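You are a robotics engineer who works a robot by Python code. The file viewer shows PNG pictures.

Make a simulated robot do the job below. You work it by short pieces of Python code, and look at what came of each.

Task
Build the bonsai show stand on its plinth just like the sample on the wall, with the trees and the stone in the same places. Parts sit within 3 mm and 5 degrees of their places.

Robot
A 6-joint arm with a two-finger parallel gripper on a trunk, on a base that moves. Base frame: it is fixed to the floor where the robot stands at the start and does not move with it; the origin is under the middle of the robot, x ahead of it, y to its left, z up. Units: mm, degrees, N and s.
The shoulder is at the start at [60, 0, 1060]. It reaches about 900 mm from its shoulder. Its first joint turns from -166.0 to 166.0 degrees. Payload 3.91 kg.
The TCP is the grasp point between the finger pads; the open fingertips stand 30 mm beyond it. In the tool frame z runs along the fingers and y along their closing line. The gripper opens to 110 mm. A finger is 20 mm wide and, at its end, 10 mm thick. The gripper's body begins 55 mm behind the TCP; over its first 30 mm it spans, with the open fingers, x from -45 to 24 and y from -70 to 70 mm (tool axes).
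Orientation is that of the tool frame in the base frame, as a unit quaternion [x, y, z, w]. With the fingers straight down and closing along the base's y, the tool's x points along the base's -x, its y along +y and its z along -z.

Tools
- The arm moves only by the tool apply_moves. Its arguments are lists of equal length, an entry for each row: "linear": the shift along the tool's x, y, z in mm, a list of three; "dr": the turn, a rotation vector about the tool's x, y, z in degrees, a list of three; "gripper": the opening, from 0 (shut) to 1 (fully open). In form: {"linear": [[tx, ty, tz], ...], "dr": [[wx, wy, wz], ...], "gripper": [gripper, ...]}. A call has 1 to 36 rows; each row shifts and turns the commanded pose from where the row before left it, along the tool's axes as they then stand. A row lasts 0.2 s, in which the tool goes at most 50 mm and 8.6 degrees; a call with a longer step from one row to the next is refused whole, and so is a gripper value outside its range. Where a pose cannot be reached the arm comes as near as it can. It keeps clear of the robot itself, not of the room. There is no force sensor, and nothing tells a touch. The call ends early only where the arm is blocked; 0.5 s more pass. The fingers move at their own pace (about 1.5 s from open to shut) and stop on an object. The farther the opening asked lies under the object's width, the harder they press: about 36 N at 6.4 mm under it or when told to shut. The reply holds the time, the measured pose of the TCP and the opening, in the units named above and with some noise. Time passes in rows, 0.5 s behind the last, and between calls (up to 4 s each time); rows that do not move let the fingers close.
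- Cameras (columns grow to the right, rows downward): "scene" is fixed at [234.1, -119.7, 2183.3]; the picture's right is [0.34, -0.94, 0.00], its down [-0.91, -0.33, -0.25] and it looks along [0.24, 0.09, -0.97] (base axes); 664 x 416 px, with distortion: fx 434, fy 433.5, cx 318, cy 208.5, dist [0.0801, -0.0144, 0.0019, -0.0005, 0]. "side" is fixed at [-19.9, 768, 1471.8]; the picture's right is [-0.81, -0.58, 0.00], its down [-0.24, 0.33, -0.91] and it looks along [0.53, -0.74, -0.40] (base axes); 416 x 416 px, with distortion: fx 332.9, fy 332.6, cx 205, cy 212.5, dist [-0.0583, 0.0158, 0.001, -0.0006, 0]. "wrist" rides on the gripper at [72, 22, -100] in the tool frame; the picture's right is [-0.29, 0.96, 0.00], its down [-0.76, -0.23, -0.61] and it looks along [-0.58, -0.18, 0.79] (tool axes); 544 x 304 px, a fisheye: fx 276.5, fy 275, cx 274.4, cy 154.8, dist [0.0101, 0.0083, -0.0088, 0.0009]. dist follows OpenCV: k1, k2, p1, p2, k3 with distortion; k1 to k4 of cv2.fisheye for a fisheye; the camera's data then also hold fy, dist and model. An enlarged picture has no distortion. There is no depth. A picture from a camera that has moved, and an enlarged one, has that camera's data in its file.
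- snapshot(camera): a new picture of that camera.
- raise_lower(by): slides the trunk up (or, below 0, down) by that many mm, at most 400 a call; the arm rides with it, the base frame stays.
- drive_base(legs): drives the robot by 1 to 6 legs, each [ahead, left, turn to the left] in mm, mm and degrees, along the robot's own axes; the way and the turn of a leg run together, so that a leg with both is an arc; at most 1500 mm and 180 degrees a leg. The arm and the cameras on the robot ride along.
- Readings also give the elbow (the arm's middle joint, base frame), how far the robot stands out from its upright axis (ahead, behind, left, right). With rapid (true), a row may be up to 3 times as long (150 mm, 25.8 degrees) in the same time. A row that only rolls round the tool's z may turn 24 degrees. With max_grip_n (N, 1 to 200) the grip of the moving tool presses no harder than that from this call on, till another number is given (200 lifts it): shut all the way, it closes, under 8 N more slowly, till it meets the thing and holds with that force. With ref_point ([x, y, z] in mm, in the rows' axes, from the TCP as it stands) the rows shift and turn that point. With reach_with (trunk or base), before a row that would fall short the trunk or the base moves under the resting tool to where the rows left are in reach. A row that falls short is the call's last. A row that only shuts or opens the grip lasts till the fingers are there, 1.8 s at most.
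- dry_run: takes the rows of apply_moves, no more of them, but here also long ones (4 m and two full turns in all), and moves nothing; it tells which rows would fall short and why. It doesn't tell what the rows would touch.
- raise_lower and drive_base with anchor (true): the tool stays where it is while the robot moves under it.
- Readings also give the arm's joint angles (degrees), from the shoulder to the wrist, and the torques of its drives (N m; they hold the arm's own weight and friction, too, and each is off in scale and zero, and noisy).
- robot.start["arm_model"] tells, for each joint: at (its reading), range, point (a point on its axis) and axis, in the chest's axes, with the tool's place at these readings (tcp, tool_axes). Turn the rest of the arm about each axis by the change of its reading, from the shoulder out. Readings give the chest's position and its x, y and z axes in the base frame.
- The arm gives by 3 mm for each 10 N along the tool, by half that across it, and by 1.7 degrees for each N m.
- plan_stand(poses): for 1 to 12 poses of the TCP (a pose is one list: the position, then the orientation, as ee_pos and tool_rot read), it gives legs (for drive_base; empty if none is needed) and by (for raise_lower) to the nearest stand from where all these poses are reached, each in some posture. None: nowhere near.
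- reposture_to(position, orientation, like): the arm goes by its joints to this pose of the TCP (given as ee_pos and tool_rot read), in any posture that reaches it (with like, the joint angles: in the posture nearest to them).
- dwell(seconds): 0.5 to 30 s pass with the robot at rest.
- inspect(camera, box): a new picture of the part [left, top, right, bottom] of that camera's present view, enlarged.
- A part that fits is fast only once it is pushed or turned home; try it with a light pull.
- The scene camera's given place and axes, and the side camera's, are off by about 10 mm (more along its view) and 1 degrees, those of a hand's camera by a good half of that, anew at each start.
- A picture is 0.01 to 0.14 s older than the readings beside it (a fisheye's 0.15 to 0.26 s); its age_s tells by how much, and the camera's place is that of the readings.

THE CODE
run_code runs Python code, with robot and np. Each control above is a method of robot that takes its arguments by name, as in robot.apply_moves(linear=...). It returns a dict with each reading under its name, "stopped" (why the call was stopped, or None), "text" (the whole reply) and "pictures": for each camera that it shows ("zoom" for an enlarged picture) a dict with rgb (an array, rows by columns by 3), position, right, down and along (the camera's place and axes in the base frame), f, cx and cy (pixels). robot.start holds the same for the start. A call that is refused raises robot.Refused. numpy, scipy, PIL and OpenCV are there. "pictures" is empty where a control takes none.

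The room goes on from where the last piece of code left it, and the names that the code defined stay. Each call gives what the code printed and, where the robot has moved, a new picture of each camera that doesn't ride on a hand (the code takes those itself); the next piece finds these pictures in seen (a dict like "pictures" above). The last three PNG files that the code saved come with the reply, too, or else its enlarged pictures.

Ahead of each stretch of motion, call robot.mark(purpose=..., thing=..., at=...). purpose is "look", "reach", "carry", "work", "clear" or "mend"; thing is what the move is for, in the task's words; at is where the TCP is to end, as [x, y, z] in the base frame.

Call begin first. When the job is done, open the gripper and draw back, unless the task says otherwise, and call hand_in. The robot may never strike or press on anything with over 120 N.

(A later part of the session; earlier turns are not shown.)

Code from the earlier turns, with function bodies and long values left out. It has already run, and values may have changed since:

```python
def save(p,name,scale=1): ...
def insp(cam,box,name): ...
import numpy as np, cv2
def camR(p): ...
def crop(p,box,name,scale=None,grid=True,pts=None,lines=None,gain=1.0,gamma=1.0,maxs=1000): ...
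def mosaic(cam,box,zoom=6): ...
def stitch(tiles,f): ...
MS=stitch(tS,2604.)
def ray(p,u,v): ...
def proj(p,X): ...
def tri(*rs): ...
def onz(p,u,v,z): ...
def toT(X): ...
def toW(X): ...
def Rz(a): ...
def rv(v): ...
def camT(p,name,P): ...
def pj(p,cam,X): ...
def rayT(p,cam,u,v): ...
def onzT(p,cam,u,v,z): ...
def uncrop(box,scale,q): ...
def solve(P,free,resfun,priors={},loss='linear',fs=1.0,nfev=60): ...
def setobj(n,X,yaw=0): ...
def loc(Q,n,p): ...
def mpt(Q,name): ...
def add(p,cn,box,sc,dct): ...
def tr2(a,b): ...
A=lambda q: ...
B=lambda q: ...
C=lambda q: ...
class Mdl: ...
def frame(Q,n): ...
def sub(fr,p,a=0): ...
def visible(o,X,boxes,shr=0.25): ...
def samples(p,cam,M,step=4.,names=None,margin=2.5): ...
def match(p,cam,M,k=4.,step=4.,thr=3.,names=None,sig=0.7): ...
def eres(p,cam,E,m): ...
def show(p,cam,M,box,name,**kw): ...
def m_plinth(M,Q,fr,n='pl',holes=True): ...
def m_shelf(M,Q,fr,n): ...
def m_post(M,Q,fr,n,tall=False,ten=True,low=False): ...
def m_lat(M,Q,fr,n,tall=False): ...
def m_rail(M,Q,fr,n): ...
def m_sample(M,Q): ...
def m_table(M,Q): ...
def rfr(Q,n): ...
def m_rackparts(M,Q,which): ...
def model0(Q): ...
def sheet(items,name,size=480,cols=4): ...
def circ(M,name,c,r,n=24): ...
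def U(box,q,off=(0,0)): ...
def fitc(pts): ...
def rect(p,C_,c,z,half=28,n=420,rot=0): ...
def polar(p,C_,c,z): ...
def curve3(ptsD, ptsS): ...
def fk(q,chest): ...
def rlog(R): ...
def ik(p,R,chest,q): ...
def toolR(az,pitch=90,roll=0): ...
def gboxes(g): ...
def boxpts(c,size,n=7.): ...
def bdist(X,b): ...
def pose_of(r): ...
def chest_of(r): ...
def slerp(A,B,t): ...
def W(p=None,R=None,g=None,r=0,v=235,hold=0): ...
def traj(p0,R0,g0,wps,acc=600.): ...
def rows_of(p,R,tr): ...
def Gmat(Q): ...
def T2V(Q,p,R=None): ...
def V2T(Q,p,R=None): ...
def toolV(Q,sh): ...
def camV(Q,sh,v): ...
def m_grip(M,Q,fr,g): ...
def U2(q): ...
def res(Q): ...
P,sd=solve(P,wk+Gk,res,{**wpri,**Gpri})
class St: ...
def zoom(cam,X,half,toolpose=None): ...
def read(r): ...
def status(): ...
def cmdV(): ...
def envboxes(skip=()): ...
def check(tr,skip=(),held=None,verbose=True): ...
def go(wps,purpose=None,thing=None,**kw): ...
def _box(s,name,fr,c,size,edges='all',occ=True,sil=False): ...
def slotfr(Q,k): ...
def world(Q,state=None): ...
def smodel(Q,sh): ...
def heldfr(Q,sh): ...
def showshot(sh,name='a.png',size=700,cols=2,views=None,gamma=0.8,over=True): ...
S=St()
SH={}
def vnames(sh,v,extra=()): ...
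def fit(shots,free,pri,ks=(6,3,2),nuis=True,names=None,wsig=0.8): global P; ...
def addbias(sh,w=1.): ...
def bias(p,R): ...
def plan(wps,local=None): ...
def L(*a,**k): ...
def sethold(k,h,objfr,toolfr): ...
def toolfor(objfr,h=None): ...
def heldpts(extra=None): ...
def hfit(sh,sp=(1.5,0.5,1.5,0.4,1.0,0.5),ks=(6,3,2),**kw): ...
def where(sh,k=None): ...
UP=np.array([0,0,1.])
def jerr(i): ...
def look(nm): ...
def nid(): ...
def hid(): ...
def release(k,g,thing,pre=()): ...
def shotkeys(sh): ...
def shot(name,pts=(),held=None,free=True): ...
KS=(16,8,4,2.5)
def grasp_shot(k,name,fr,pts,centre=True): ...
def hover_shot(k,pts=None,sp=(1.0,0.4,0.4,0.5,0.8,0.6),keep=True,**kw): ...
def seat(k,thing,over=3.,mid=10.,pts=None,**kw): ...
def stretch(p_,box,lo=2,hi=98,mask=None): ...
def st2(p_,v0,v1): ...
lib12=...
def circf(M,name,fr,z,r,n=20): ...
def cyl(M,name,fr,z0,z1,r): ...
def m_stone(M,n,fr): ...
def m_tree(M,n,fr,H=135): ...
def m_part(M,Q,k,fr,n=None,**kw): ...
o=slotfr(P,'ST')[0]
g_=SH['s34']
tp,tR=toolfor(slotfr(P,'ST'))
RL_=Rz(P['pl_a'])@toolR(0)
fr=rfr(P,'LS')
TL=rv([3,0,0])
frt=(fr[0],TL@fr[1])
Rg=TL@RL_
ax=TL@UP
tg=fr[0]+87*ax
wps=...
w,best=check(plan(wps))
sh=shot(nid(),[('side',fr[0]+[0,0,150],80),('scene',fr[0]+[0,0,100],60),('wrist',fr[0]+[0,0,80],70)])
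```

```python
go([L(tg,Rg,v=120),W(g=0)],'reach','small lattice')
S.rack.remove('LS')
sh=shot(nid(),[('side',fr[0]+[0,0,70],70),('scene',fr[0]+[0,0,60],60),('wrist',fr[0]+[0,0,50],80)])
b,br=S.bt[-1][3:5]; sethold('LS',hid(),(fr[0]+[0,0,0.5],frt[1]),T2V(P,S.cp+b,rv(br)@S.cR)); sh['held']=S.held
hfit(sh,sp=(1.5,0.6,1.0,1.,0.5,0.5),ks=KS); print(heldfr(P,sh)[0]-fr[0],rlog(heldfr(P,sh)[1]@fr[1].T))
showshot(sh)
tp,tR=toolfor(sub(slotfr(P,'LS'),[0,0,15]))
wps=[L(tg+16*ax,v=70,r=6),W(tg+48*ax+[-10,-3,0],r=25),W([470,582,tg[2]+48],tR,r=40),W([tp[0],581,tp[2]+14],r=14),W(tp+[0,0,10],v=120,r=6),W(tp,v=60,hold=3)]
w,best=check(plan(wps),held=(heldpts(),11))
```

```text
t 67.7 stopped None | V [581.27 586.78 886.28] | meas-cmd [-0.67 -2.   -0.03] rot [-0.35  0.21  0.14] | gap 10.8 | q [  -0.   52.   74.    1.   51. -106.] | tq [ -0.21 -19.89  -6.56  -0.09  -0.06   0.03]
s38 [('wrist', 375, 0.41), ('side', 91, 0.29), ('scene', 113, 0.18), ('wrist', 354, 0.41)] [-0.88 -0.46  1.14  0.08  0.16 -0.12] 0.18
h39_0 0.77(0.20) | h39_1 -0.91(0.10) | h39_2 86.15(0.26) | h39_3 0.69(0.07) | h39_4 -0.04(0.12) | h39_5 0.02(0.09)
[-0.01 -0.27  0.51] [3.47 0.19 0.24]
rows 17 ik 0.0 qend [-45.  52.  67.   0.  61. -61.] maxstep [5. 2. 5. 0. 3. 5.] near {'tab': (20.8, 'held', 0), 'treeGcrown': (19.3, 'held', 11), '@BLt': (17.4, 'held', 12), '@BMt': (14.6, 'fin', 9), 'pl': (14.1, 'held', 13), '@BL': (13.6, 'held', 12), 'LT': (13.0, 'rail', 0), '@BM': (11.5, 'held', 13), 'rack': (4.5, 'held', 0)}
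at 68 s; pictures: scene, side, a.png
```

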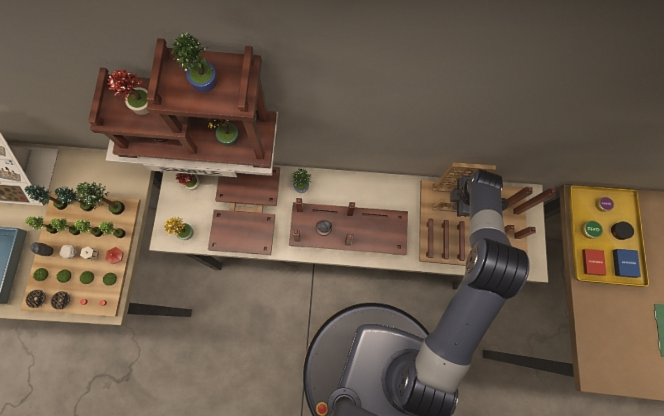

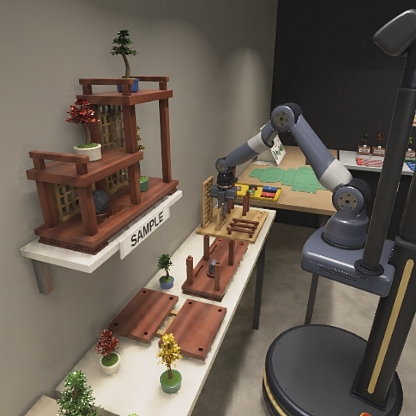

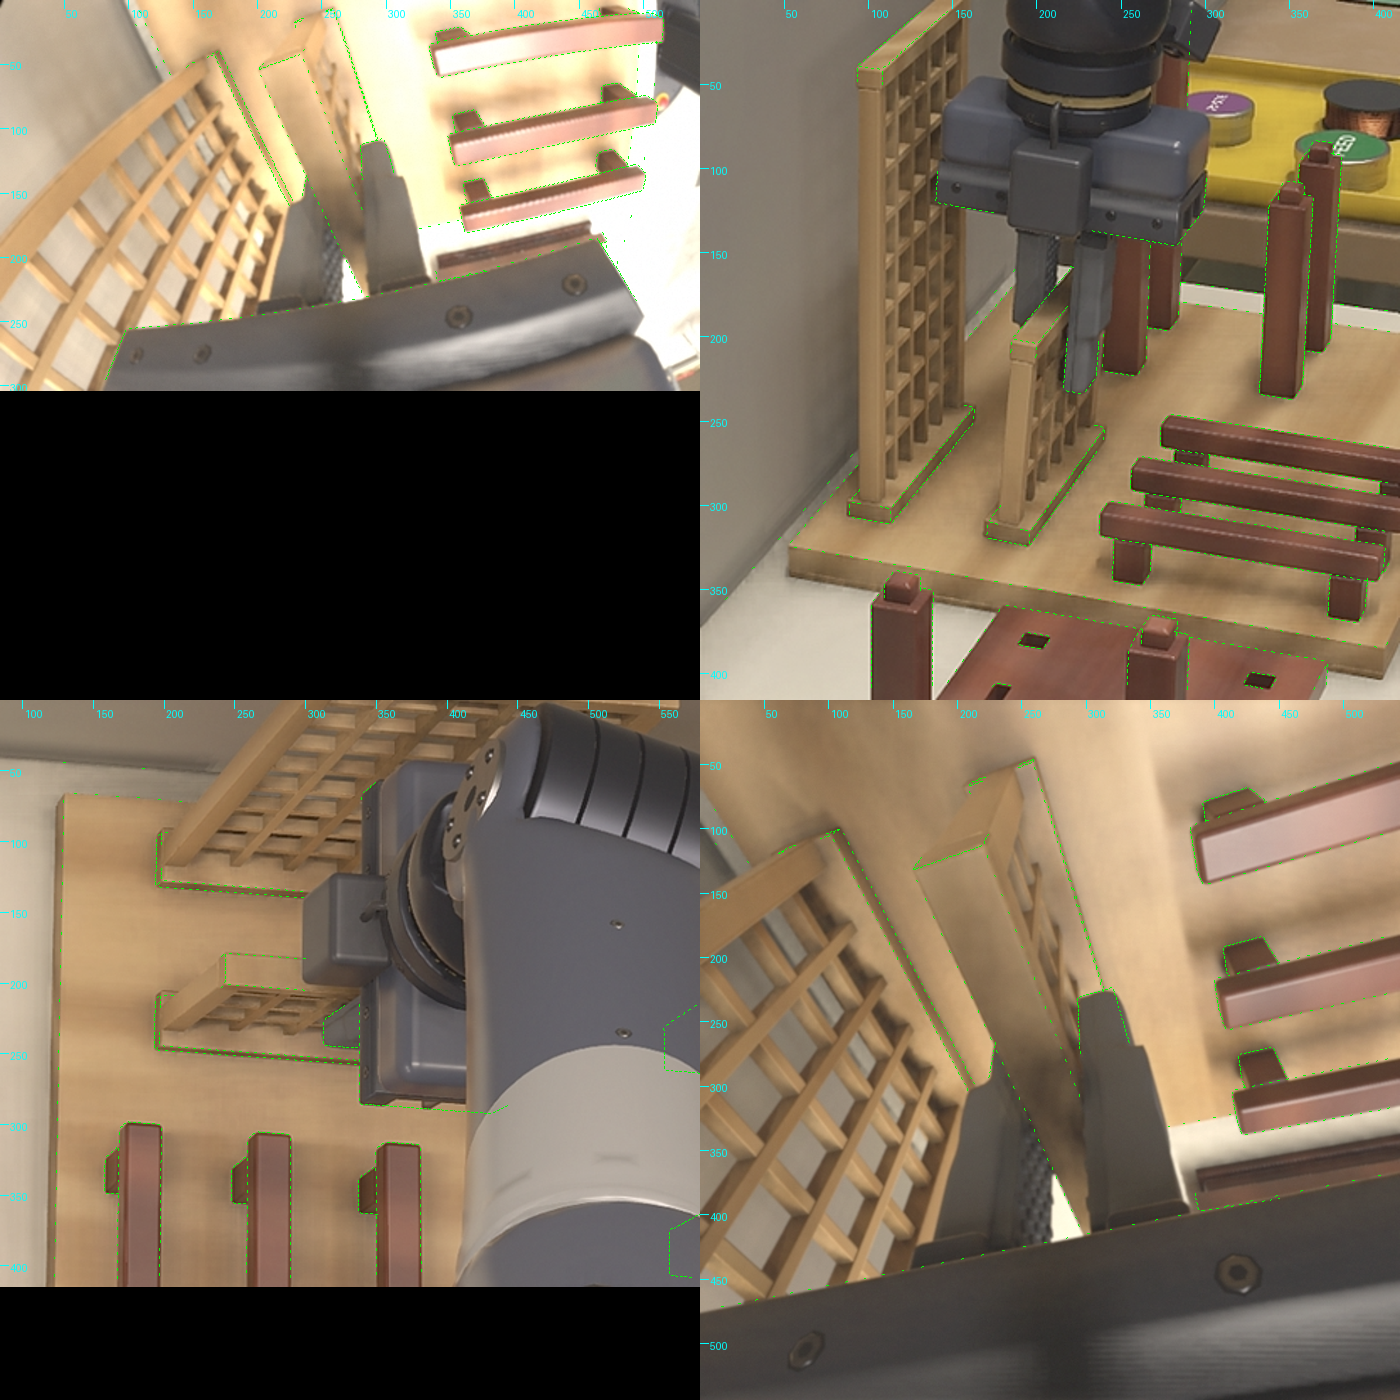

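```python
addbias(sh)
S.h0={k:P[k] for k in S.h0}
go(wps,'carry','small lattice')
o=slotfr(P,'LS')[0]
sh=hover_shot('LS',[('side',o+[0,0,60],70),('scene',o+[0,0,40],60),('wrist',o+[10,0,40],85)],sp=(1.0,1.0,0.5,1.,1.,0.5)); showshot(sh)
```

```text
bias [-1.55 -2.46  1.11] [-0.27  0.05  0.25] actual V [580.39 586.32 887.42]
t 71.2 stopped None | V [176.99 547.59 914.01] | meas-cmd [-0.31 -2.53 -1.38] rot [-0.2  -0.05 -0.21] | gap 10.8 | q [-45.  52.  67.   0.  61. -60.] | tq [  0.24 -20.57  -7.14  -0.13   0.06   0.06]
s40 [('wrist', 252, 0.55), ('side', 156, 0.17), ('scene', 40, 0.18), ('wrist', 315, 0.47)] [-1.53 -1.84  1.64 -0.05  0.21 -0.13] -0.1
h39_0 1.39(0.24) | h39_1 -0.98(0.10) | h39_2 85.84(0.23) | h39_3 0.79(0.06) | h39_4 0.03(0.14) | h39_5 0.10(0.10)
bias [-1.84 -4.37  0.27] [-0.25 -0.25 -0.07] actual V [175.47 545.75 915.65]
part - place [ 0.51 -1.22 14.84] rot [ 0.07 -0.33 -0.34]
at 71 s; pictures: scene, side, a.png
```

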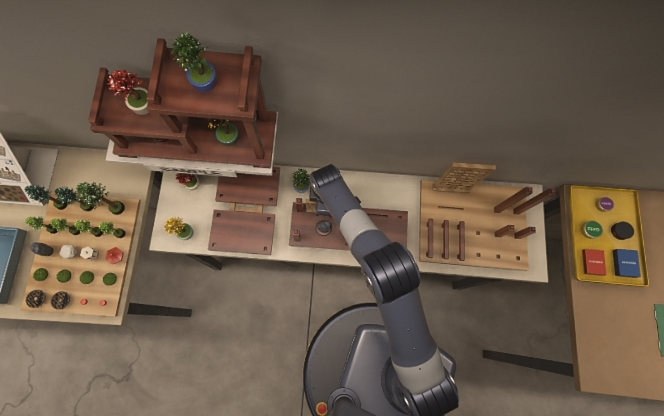

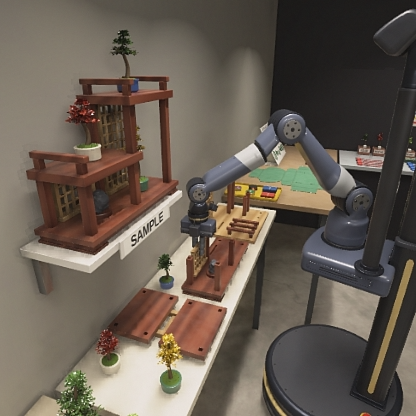

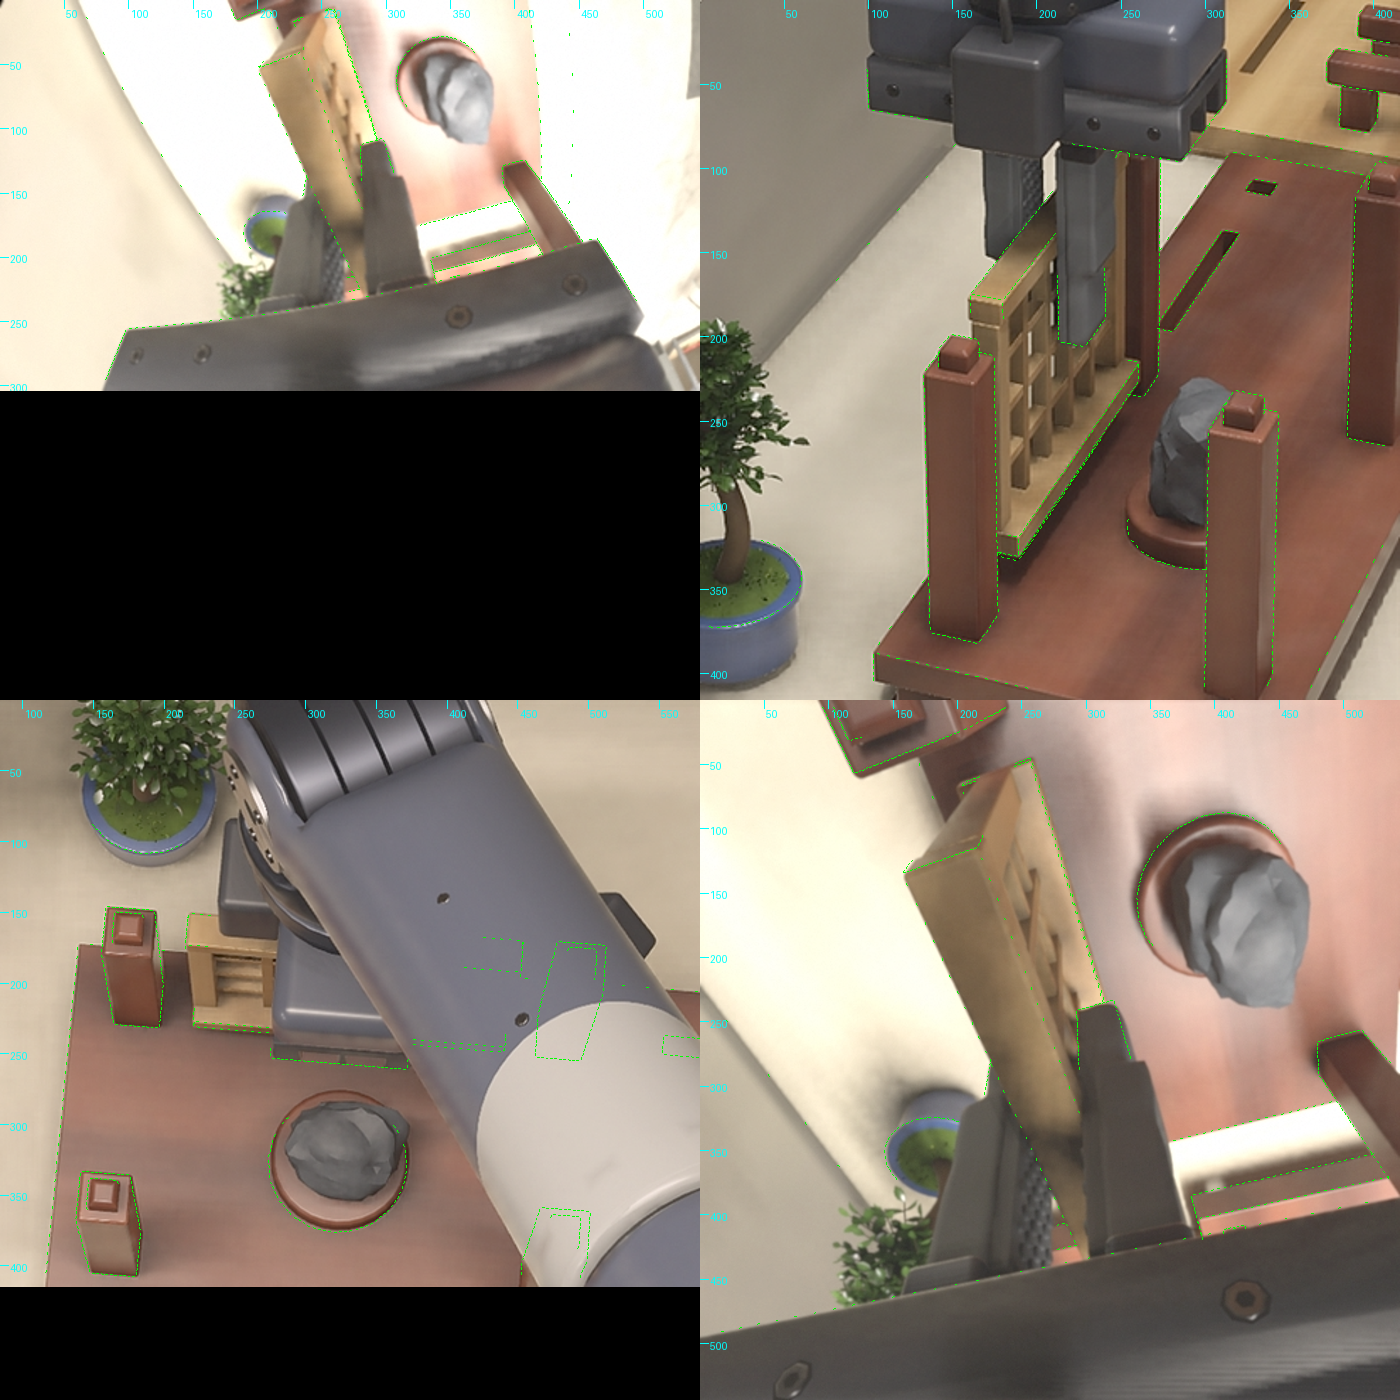

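```python
P[S.held[1]+'_0']=1.2
pts=[('side',o+[0,0,50],70),('scene',o+[0,0,40],60),('wrist',o+[10,0,40],85)]
a,d=seat('LS','small lattice',pts=pts,mid=11,sp=(1.0,1.0,0.5,1.,1.,0.5))
showshot(a,views=[1,2])
```

```text
t 72.5 stopped None | V [176.59 548.01 900.11] | meas-cmd [-0.9  -3.42  2.55] rot [-0.1  -0.    0.05] | gap 10.8 | q [-45.  54.  68.   1.  59. -61.] | tq [ -0.05 -17.58  -4.84  -0.09  -0.23   0.06]
s41 [('wrist', 242, 0.53), ('side', 129, 0.23), ('scene', 43, 0.46), ('wrist', 321, 0.57)] [-0.93 -0.76  0.67 -0.07 -0.11 -0.13] -0.17
h39_0 1.08(0.30) | h39_1 -0.46(0.11) | h39_2 85.43(0.26) | h39_3 0.59(0.07) | h39_4 -0.14(0.17) | h39_5 -0.11(0.11)
part - place [-0.65 -0.19  0.37] rot [-0.12  0.54  0.46]
tool - seat [ 0.01  0.19 -0.05]
at 73 s; pictures: scene, side, a.png
```

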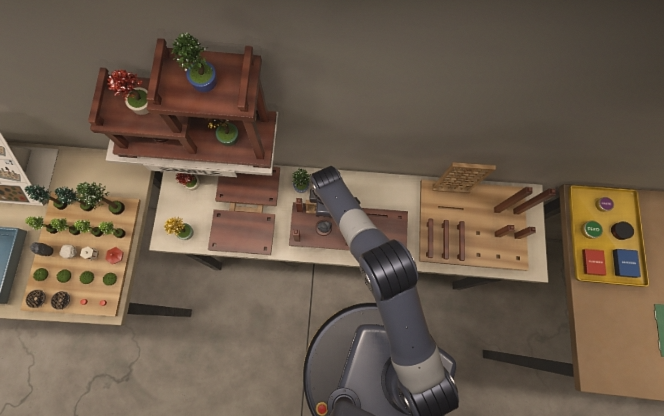

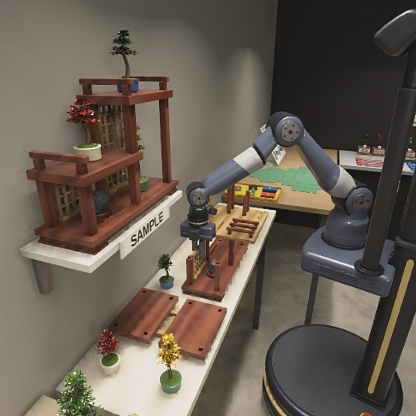

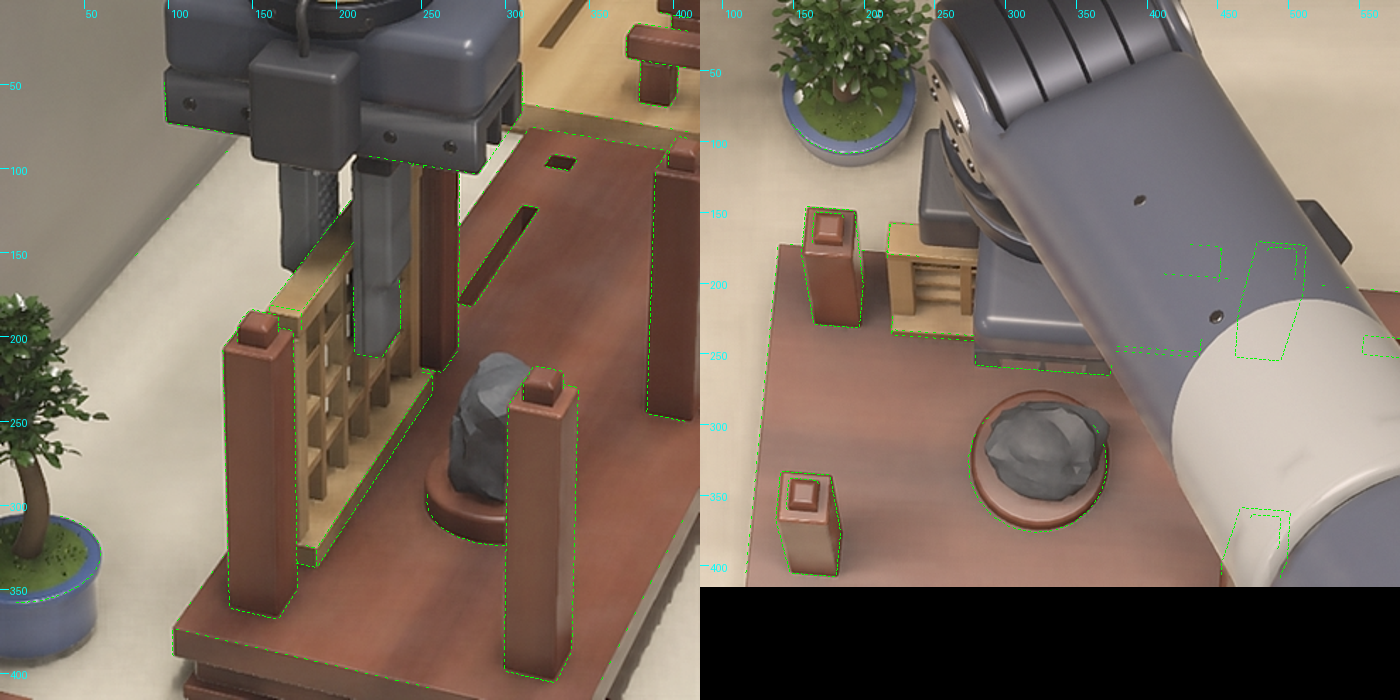

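```python
release('LS',30,'small lattice')
p=toolV(P,a)[0]
fr=frame(P,'shF'); RH=fr[1]@toolR(90,0,90)
tg=sub(fr,[0,-P['shW']/2-12.8,-P['shT']/2])[0]; print(tg)
pre=tg+fr[1]@[0,-28,0]
wps=[L(p+[0,0,70],RL_,30,r=30),W([120,440,1000],slerp(RL_,RH,0.3),23.5,r=100),W(pre+[10,-22,70],slerp(RL_,RH,0.92),r=50),W(pre+[0,-12,0],RH,r=12),W(pre,v=80,hold=3)]
tr=plan(wps); w,best=check(tr)
print(robot.dry_run(**rows_of(S.cp,S.cR,tr))['text'])
```

```text
t 73.3 stopped None | V [175.61 547.87 896.31] | meas-cmd [-1.87 -3.56 -1.25] rot [-0.24 -0.11 -0.12] | gap 29.9 | q [-45.  54.  68.   1.  59. -61.] | tq [ -0.14 -21.35  -6.54  -0.06  -0.01   0.01]
[-79.74 383.01 809.84]
rows 18 ik 0.0 qend [-97.  89.  56. -97.  85.  56.] maxstep [ 7. 10.  9. 16.  8. 20.] near {'@ST': (19.9, 'tip', 0), 'shF': (7.6, 'tip', 17), '@LS': (4.6, 'fin', 0), 'tab': (3.1, 'tip', 17)}
every row is in reach
at 73 s; pictures: scene, side
```

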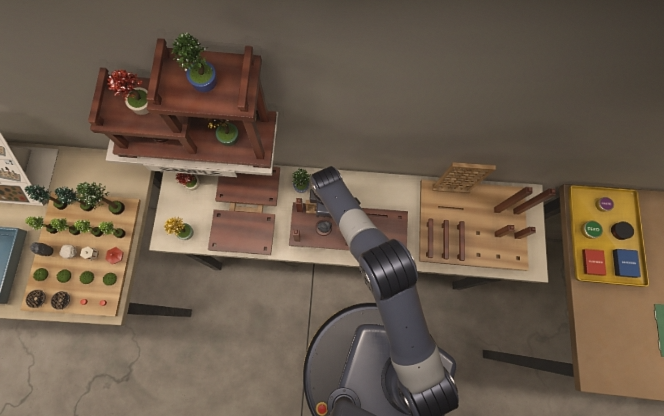

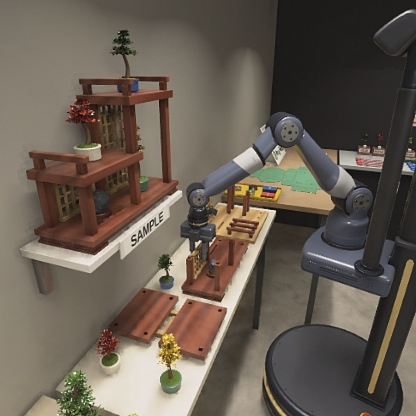

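```python
pre=tg+fr[1]@[0,-36,0]
wps=[L(p+[0,0,80],RL_,30,r=25),W([120,440,1000],slerp(RL_,RH,0.3),23.5,r=100),W(pre+[10,-15,70],slerp(RL_,RH,0.92),r=50),W(pre+[0,-8,0],RH,r=8),W(pre,v=80,hold=3)]
tr=plan(wps); w,best=check(tr)
go(wps,'reach','lower shelf')
sh=shot(nid(),[('side',tg+[0,-20,0],60),('scene',tg+[0,0,0],70),('wrist',tg+[0,15,0],70)]); fit([sh],[],{},ks=(24,)+KS); addbias(sh); print(toolV(P,sh)[0]-pre,rlog(toolV(P,sh)[1]@RH.T))
showshot(sh)
```

```text
rows 18 ik 0.0 qend [-98.  89.  57. -96.  86.  56.] maxstep [ 7. 10.  9. 17.  9. 21.] near {'@ST': (19.9, 'tip', 0), 'shF': (15.2, 'tip', 17), 'tab': (5.4, 'tip', 14), '@LS': (4.6, 'fin', 0)}
t 77.7 stopped None | V [-78.77 346.27 809.77] | meas-cmd [-0.39 -4.69  0.34] rot [-0.05 -0.01  0.31] | gap 24.0 | q [-98.  88.  58. -96.  86.  56.] | tq [  0.14 -23.21  -3.75  -0.74   0.82  -0.01]
s42 [('wrist', 135, 0.42), ('side', 114, 0.31), ('scene', 75, 0.42), ('wrist', 127, 0.41)] [ 0.15 -1.27 -0.5   0.01  0.02 -0.13] 0.05

bias [-0.25 -5.96 -0.16] [-0.04 -0.14  0.29] actual V [-78.62 345.   809.27]
[ 1.28 -2.   -0.57] [0.17 0.06 0.18]
at 78 s; pictures: scene, side, a.png
```

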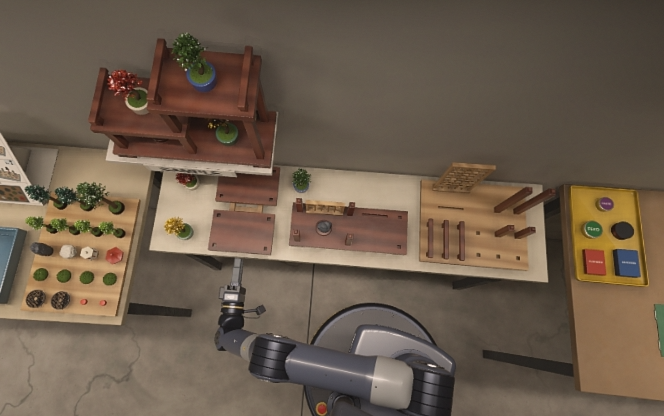

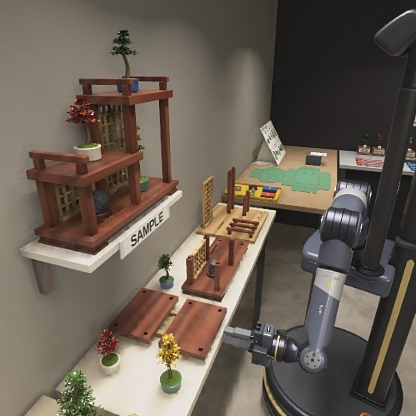

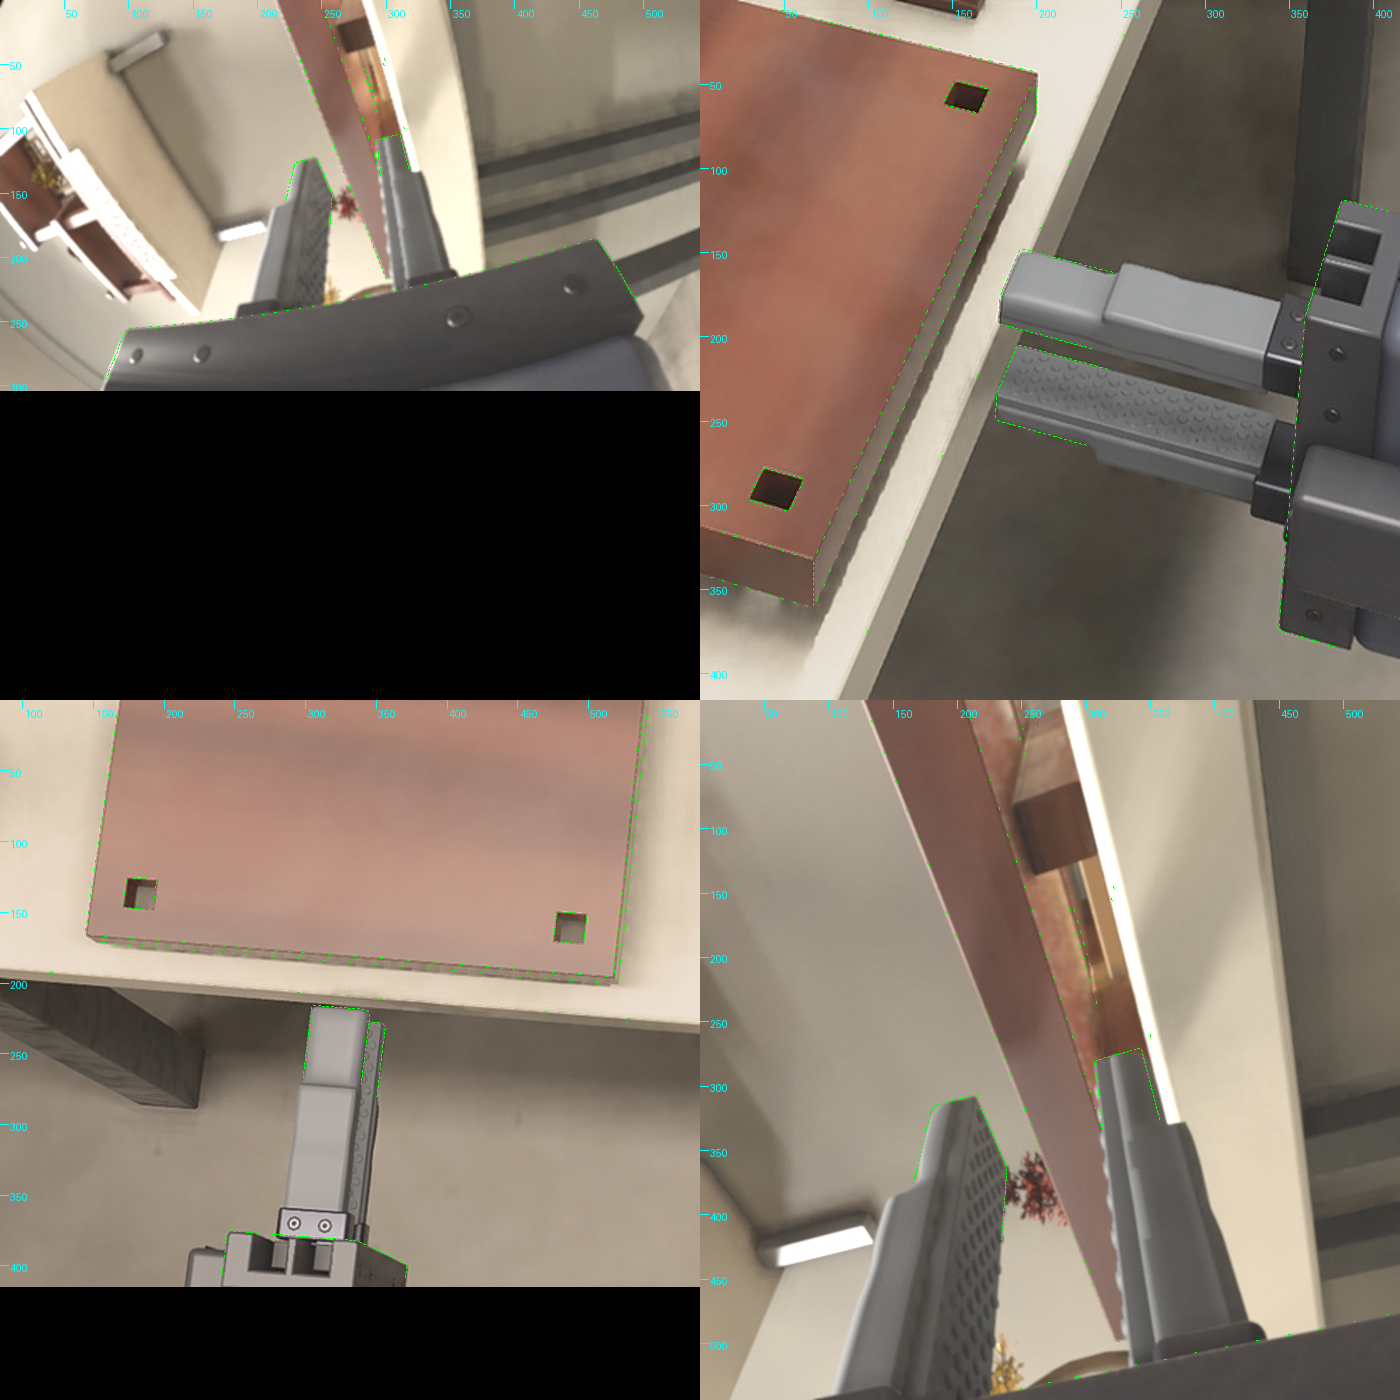

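```python
v=sh['views'][3]; cw=camV(P,sh,v); k=544/700
for q in [(1030-700,873-700),(1013-700,800-700),(1097-700,858-700),(1100-700,990-700),(1135-700,975-700)]:
    o_,d_=rayT(v[0],cw,q[0]*k,q[1]*k)
    print([ (o_+d_*(vv-o_[1])/d_[1]).round(1) for vv in (400,410,420)])
CS=camT(MS,'scene',P)
for q in [(336,496),(396,498),(677,521),(737,523),(400,536),(395,597)]: print(onzT(MS,CS,*uncrop([720,820],1200/580,q),801.5))
crop(v[0],[180,0,400,330],'a.png',gamma=0.7)
```

```text
[array([-37. , 400. , 800.1]), array([-39.2, 410. , 801. ]), array([-41.3, 420. , 802. ])]
[array([-23.5, 400. , 799. ]), array([-24.8, 410. , 799.9]), array([-26.1, 420. , 800.8])]
[array([-38.3, 400. , 786.4]), array([-40.6, 410. , 786.4]), array([-42.9, 420. , 786.5])]
[array([-65.1, 400. , 792.9]), array([-69.2, 410. , 793.4]), array([-73.2, 420. , 793.9])]
[array([-64.1, 400. , 784.7]), array([-68.1, 410. , 784.6]), array([-72.1, 420. , 784.5])]
[-131.53  555.49  801.5 ]
[-115.79  556.13  801.5 ]
[-41.66 555.44 801.5 ]
[-25.93 556.08 801.5 ]
[-113.47  545.95  801.5 ]
[-112.75  529.47  801.5 ]
at 78 s; pictures: a.png
```

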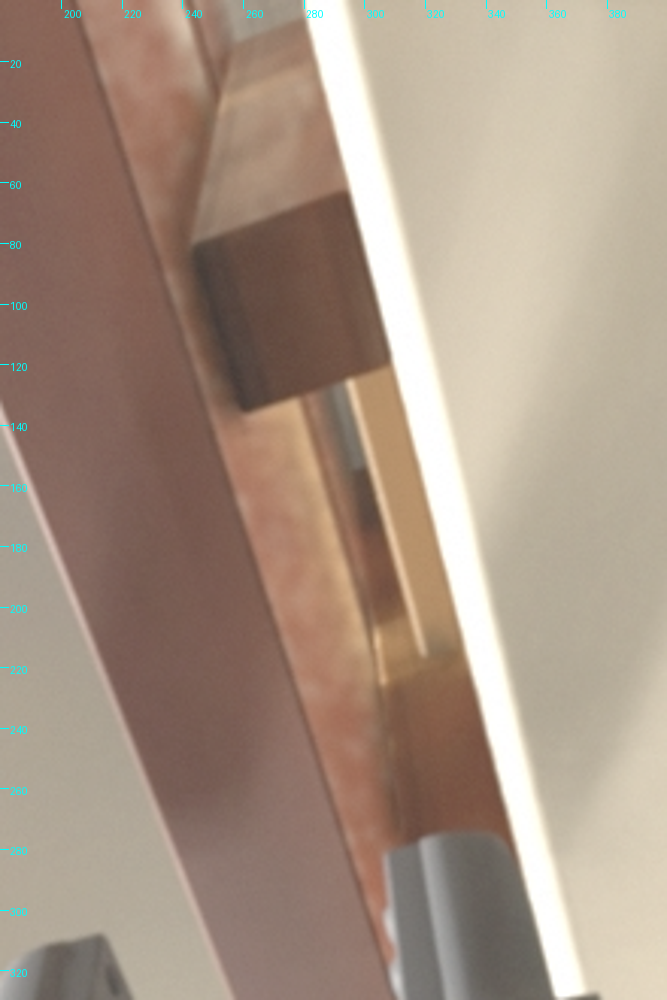

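```python
go([L(pre+[0,6,0.2],RH,v=40,r=3),L(tg+[0,0.3,0.2],v=60,hold=1),W(g=0)],'reach','lower shelf')
sh=grasp_shot('lo','shF',fr,[('side',tg+[0,30,0],80),('scene',tg+[0,50,0],80),('wrist',tg+[0,25,0],70)],centre=False)
showshot(sh)
```

```text
t 79.3 stopped None | V [-79.21 385.54 809.86] | meas-cmd [ 0.28 -3.73 -0.35] rot [-0.07 -0.14  0.33] | gap 16.8 | q [ -94.   89.   56. -100.   83.   55.] | tq [  0.53 -24.06  -4.48  -0.96   1.17   0.06]
s43 [('wrist', 112, 0.45), ('side', 70, 0.41), ('scene', 53, 0.32), ('wrist', 117, 0.62)] [-0.11 -1.45  0.12  0.09 -0.   -0.08] -0.15

bias [ 0.17 -5.18 -0.23] [ 0.02 -0.22  0.34] actual V [-79.32 384.08 809.98]
in hand [-0.34 -8.08 76.6 ]
at 79 s; pictures: scene, side, a.png
```

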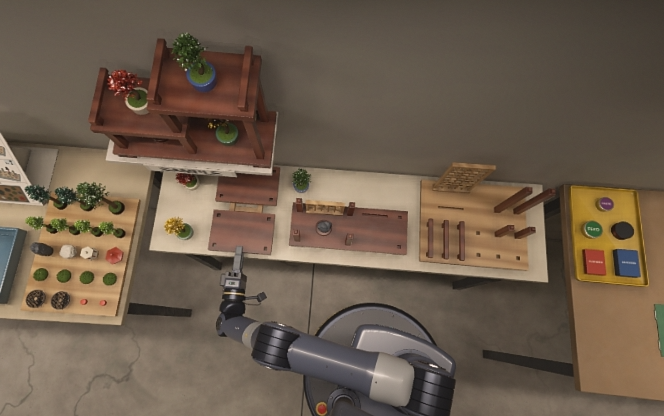

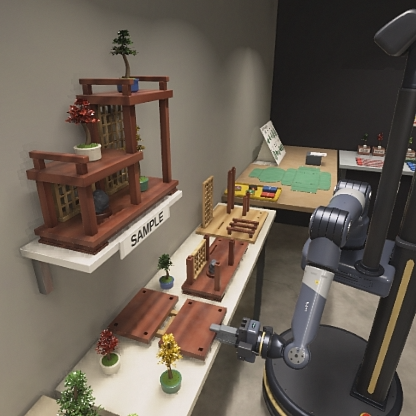

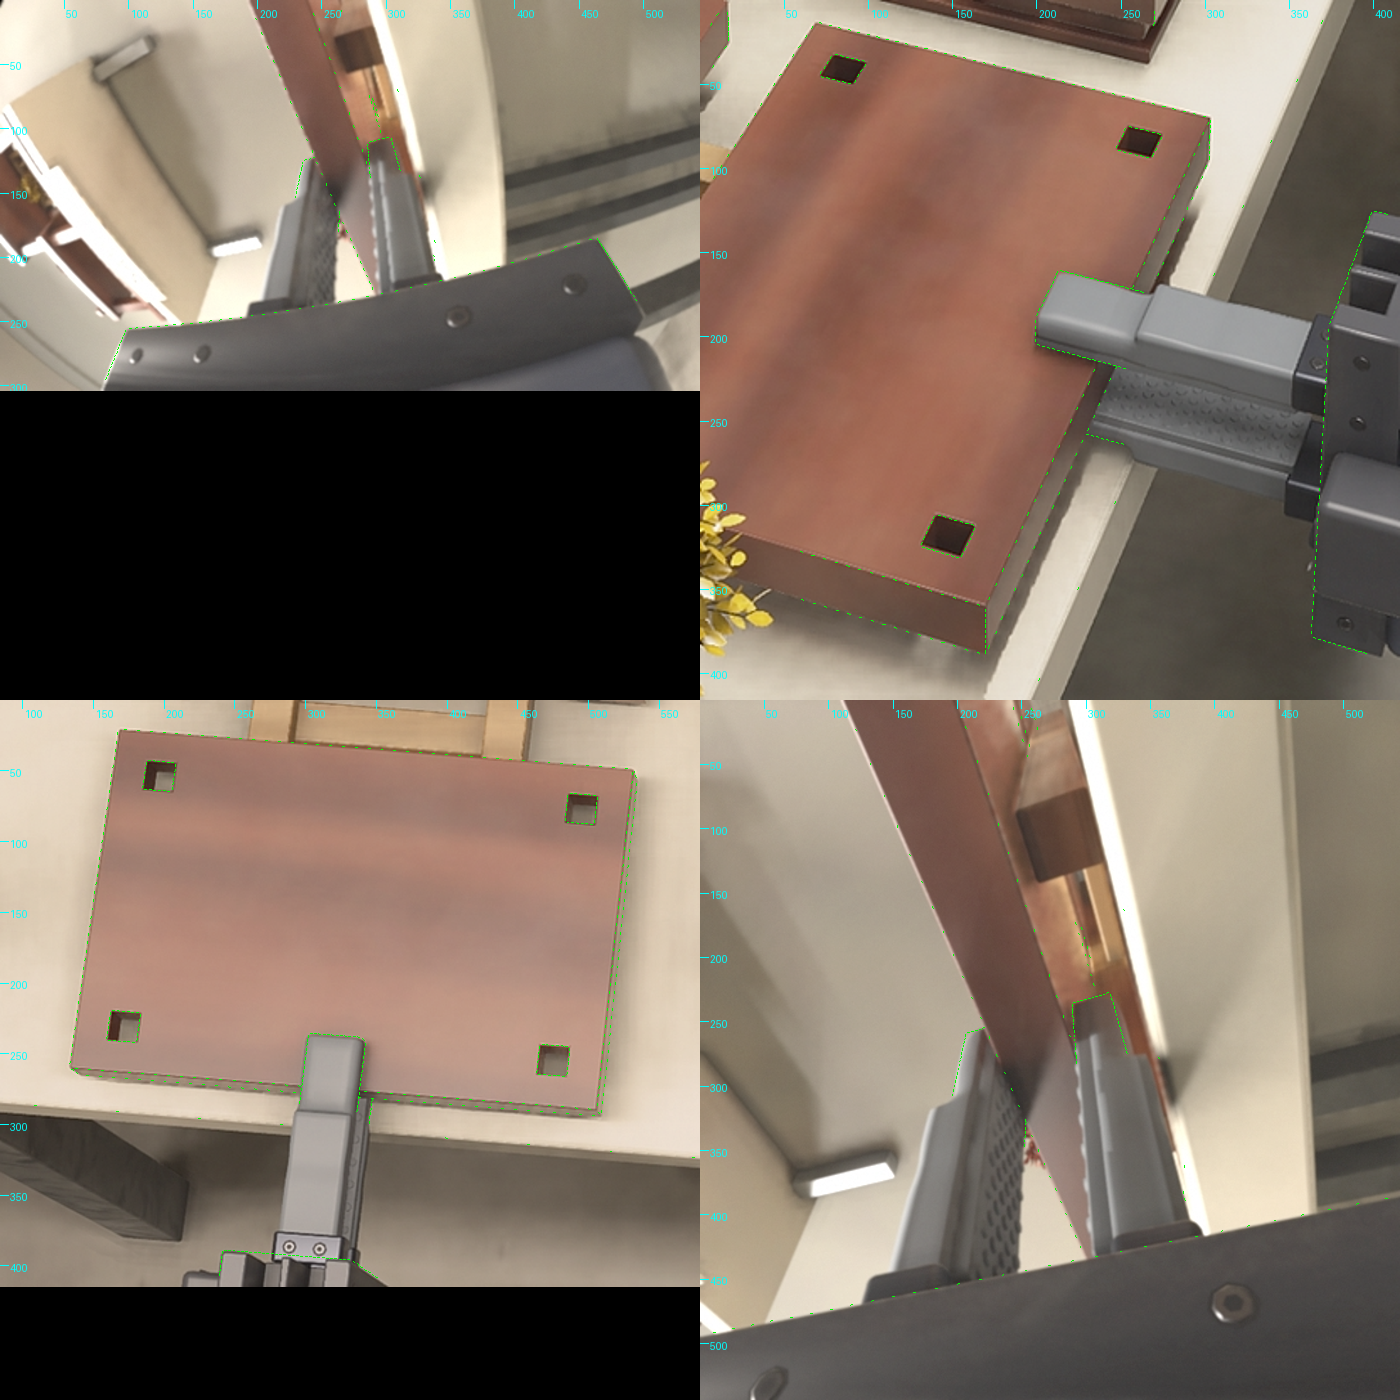

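```python
g0=toolV(P,sh)[0]
go([L(g0+25*UP,v=60,hold=3)],'carry','lower shelf')
c=fr[0]+25*UP
sh=shot(nid(),[('side',c,110),('scene',c,80),('wrist',g0+[0,40,25],90)],S.held)
hfit(sh,sp=(1,1,1,2,1,1),ks=KS); addbias(sh); print(heldfr(P,sh)[0]-c,rlog(heldfr(P,sh)[1]@fr[1].T))
showshot(sh)
```

```text
t 80.6 stopped None | V [-78.83 386.17 835.36] | meas-cmd [ 0.67 -3.1   0.15] rot [-0.51 -0.17  0.39] | gap 16.7 | q [-94.  85.  59. -99.  83.  54.] | tq [ -0.23 -24.9   -5.69  -1.31   1.65   0.06]
s45 [('wrist', 181, 0.4), ('side', 264, 0.14), ('scene', 318, 0.24), ('wrist', 220, 0.51)] [-0.84 -1.75 -0.52 -0.    0.   -0.2 ] -0.19
h44_0 -0.20(0.20) | h44_1 -8.14(0.08) | h44_2 76.89(0.17) | h44_3 -0.13(0.07) | h44_4 0.05(0.16) | h44_5 0.16(0.08)
bias [-0.17 -4.84 -0.37] [-0.52 -0.36  0.39] actual V [-79.67 384.42 834.83]
[-0.29  0.7  -0.81] [-0.67  0.01 -0.  ]
at 81 s; pictures: scene, side, a.png
```

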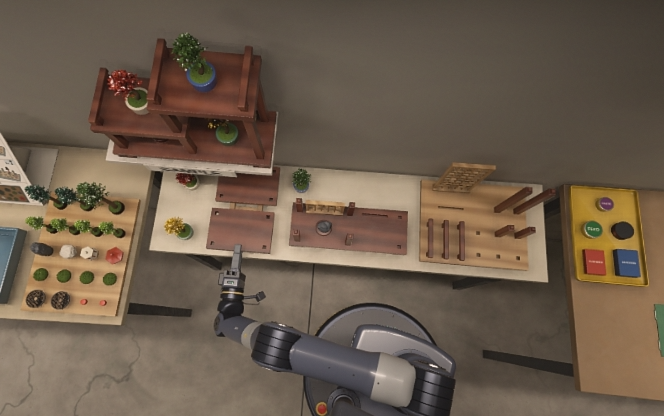

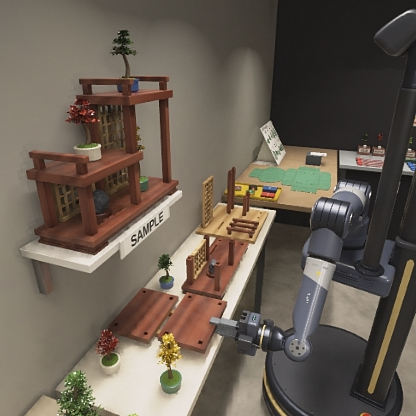

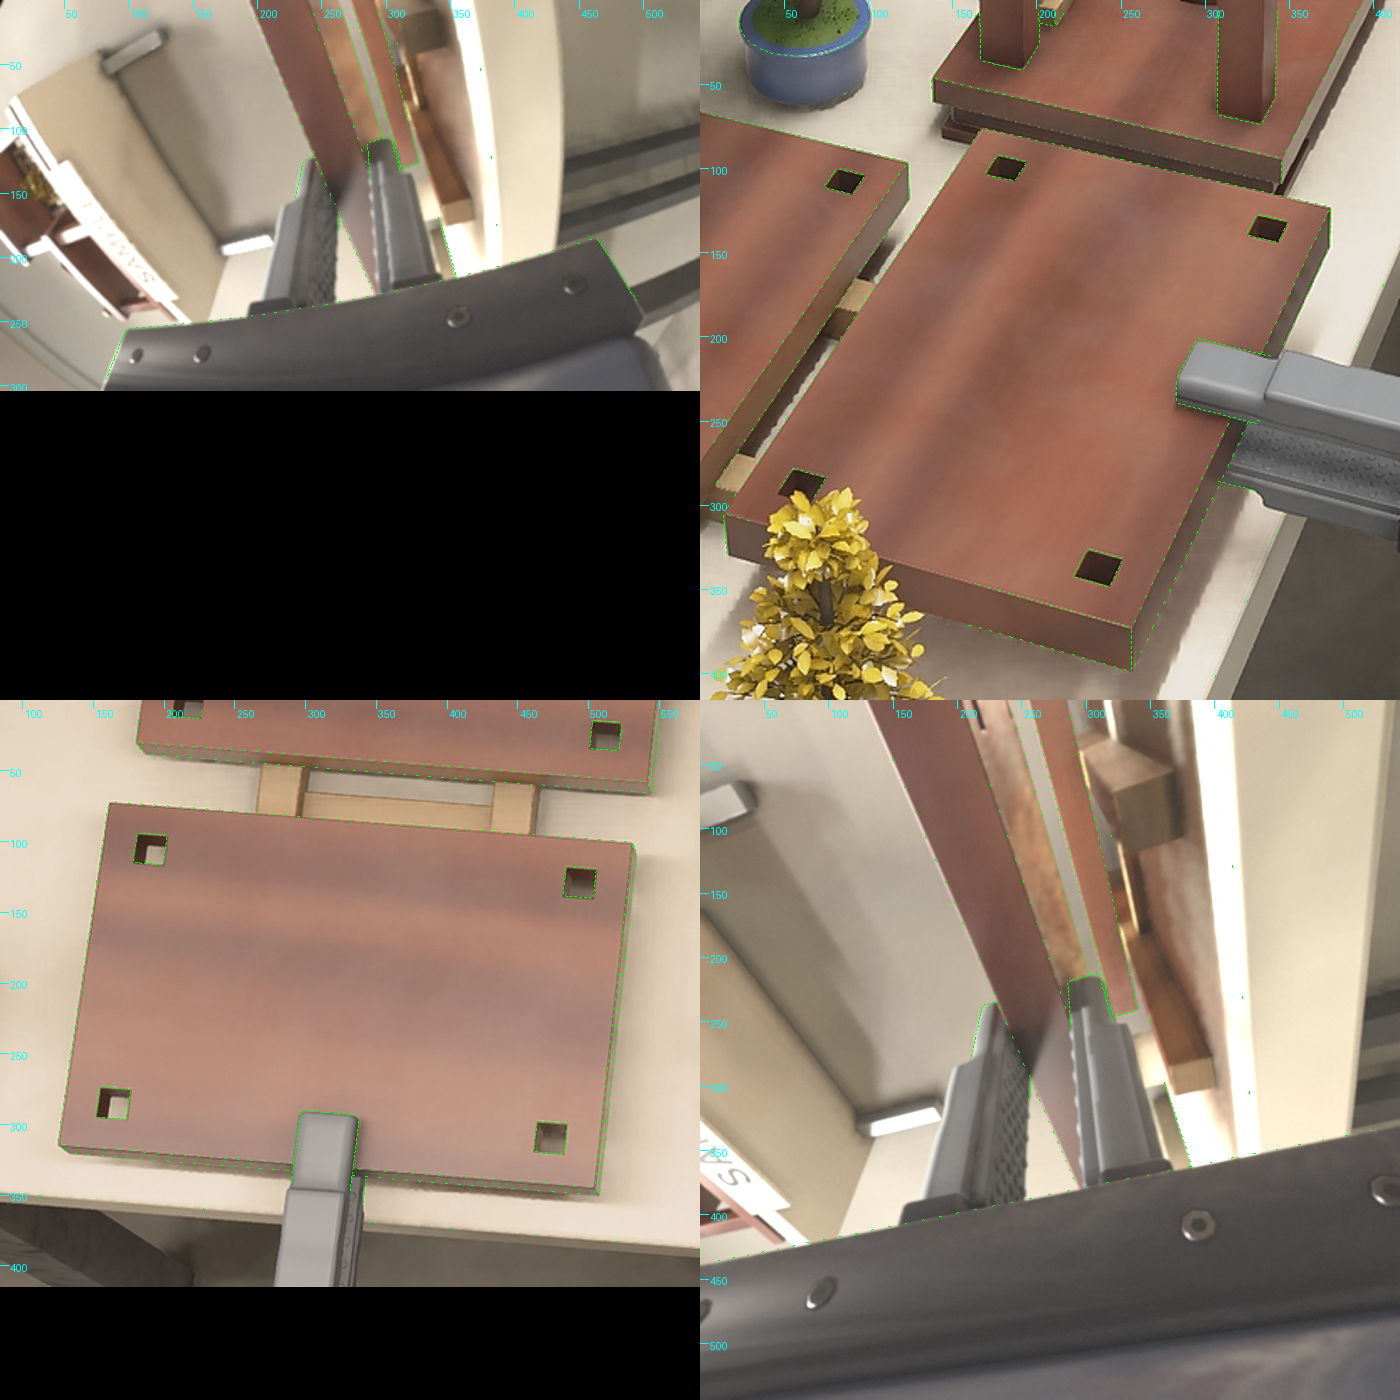

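```python
lib13=r'''
def measure_parts(keys,dof='uv',extra=None,half=90):
    """fit the built parts' offsets from their nominal places, with the fixed cameras"""
    cs=[slotfr(P,k)[0]+[0,0,50] for k in keys]; c=np.mean(cs,0)
    views=[(zoom('scene',c,half),'scene')]+[(zoom('side',x,40),'side') for x in cs]+[(zoom('scene',x+[0,0,20],30),'scene') for x in cs]
    Q=dict(P); free=[]; pri={}
    for k in keys:
        for d in 'uvza': Q['d'+k+d]=0.; free.append('d'+k+d); pri['d'+k+d]=(0,{'u':3,'v':3,'z':2,'a':3 if k not in('ST','Y','R','G') else .01}[d])
    def mod(Q):
        M=world(Q,(S.rack,[b for b in S.built if b not in keys],S.loose))
        for k in keys: m_part(M,Q,k,sub(slotfr(Q,k),[Q['d'+k+d] for d in 'uvz'],Q['d'+k+'a']),'#'+k)
        b,br=bias(S.cp,S.cR); m_grip(M,Q,T2V(Q,S.cp+b,rv(br)@S.cR),S.gap)
        return M
    for kk in(4,2.5,2):
        M=mod(Q); ms=[match(p,camT(p,cn,Q),M,k=kk,step=3,names=['#']) for p,cn in views]
        def res(Q):
            E=mod(Q).edges(); return np.concatenate([eres(p,camT(p,cn,Q),E,m) for (p,cn),m in zip(views,ms) if len(m['I'])])
        Q,sd=solve(Q,free,res,pri,loss='cauchy',fs=0.7,nfev=12)
    out={k:np.array([Q['d'+k+d] for d in 'uvza']) for k in keys}
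    for k in keys: print(k,out[k],'sd',np.array([sd['d'+k+d] for d in 'uvza']))
    S.mv=(views,mod(Q),Q); return out
'''
open('lib13.py','w').write(lib13); exec(lib13)
off=measure_parts(['BL','FL','BM','FM','ST','LS'])
S.h0={k:P[k] for k in S.h0}
tp,tR=toolfor(sub(slotfr(P,'lo'),[0,0,17]))
wps=[L([g0[0],g0[1],962],tR,r=45,v=200),W([tp[0]-15,g0[1]+8,962],r=40,v=200),W(tp+12*UP,r=10,v=120),W(tp,v=50,hold=3)]
tr=plan(wps); w,best=check(tr,held=(heldpts(),17))
print(robot.dry_run(**rows_of(S.cp,S.cR,tr))['text'])
```

```text
BL [ 0.42  0.13  0.21 -1.49] sd [0.04 0.03 0.1  0.3 ]
FL [ 0.52  0.52 -0.51 -1.14] sd [0.05 0.03 0.11 0.26]
BM [-0.05  0.48 -0.06  0.73] sd [0.04 0.04 0.14 0.28]
FM [-0.79  0.29  0.51 -1.64] sd [0.05 0.03 0.13 0.25]
ST [ 0.55  0.97 -0.27 -0.  ] sd [0.05 0.06 0.11 0.01]
LS [-0.75 -0.45  0.73  0.23] sd [0.07 0.04 0.09 0.03]
rows 16 ik 0.0 qend [ -76.   60.  114. -119.   88.   85.] maxstep [4. 6. 9. 4. 1. 5.] near {'@LS': (19.3, 'held', 15), '@BL': (18.7, 'held', 12), '@FL': (17.8, 'held', 12), '@BM': (17.7, 'held', 12), '@FM': (16.8, 'held', 12), '@BLt': (11.6, 'held', 15), '@FLt': (10.7, 'held', 15), '@BMt': (10.5, 'held', 12), '@FMt': (9.6, 'held', 12)}
every row is in reach
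at 81 s; pictures: scene, side, 312_zoom.png, 313_zoom.png, 314_zoom.png
```

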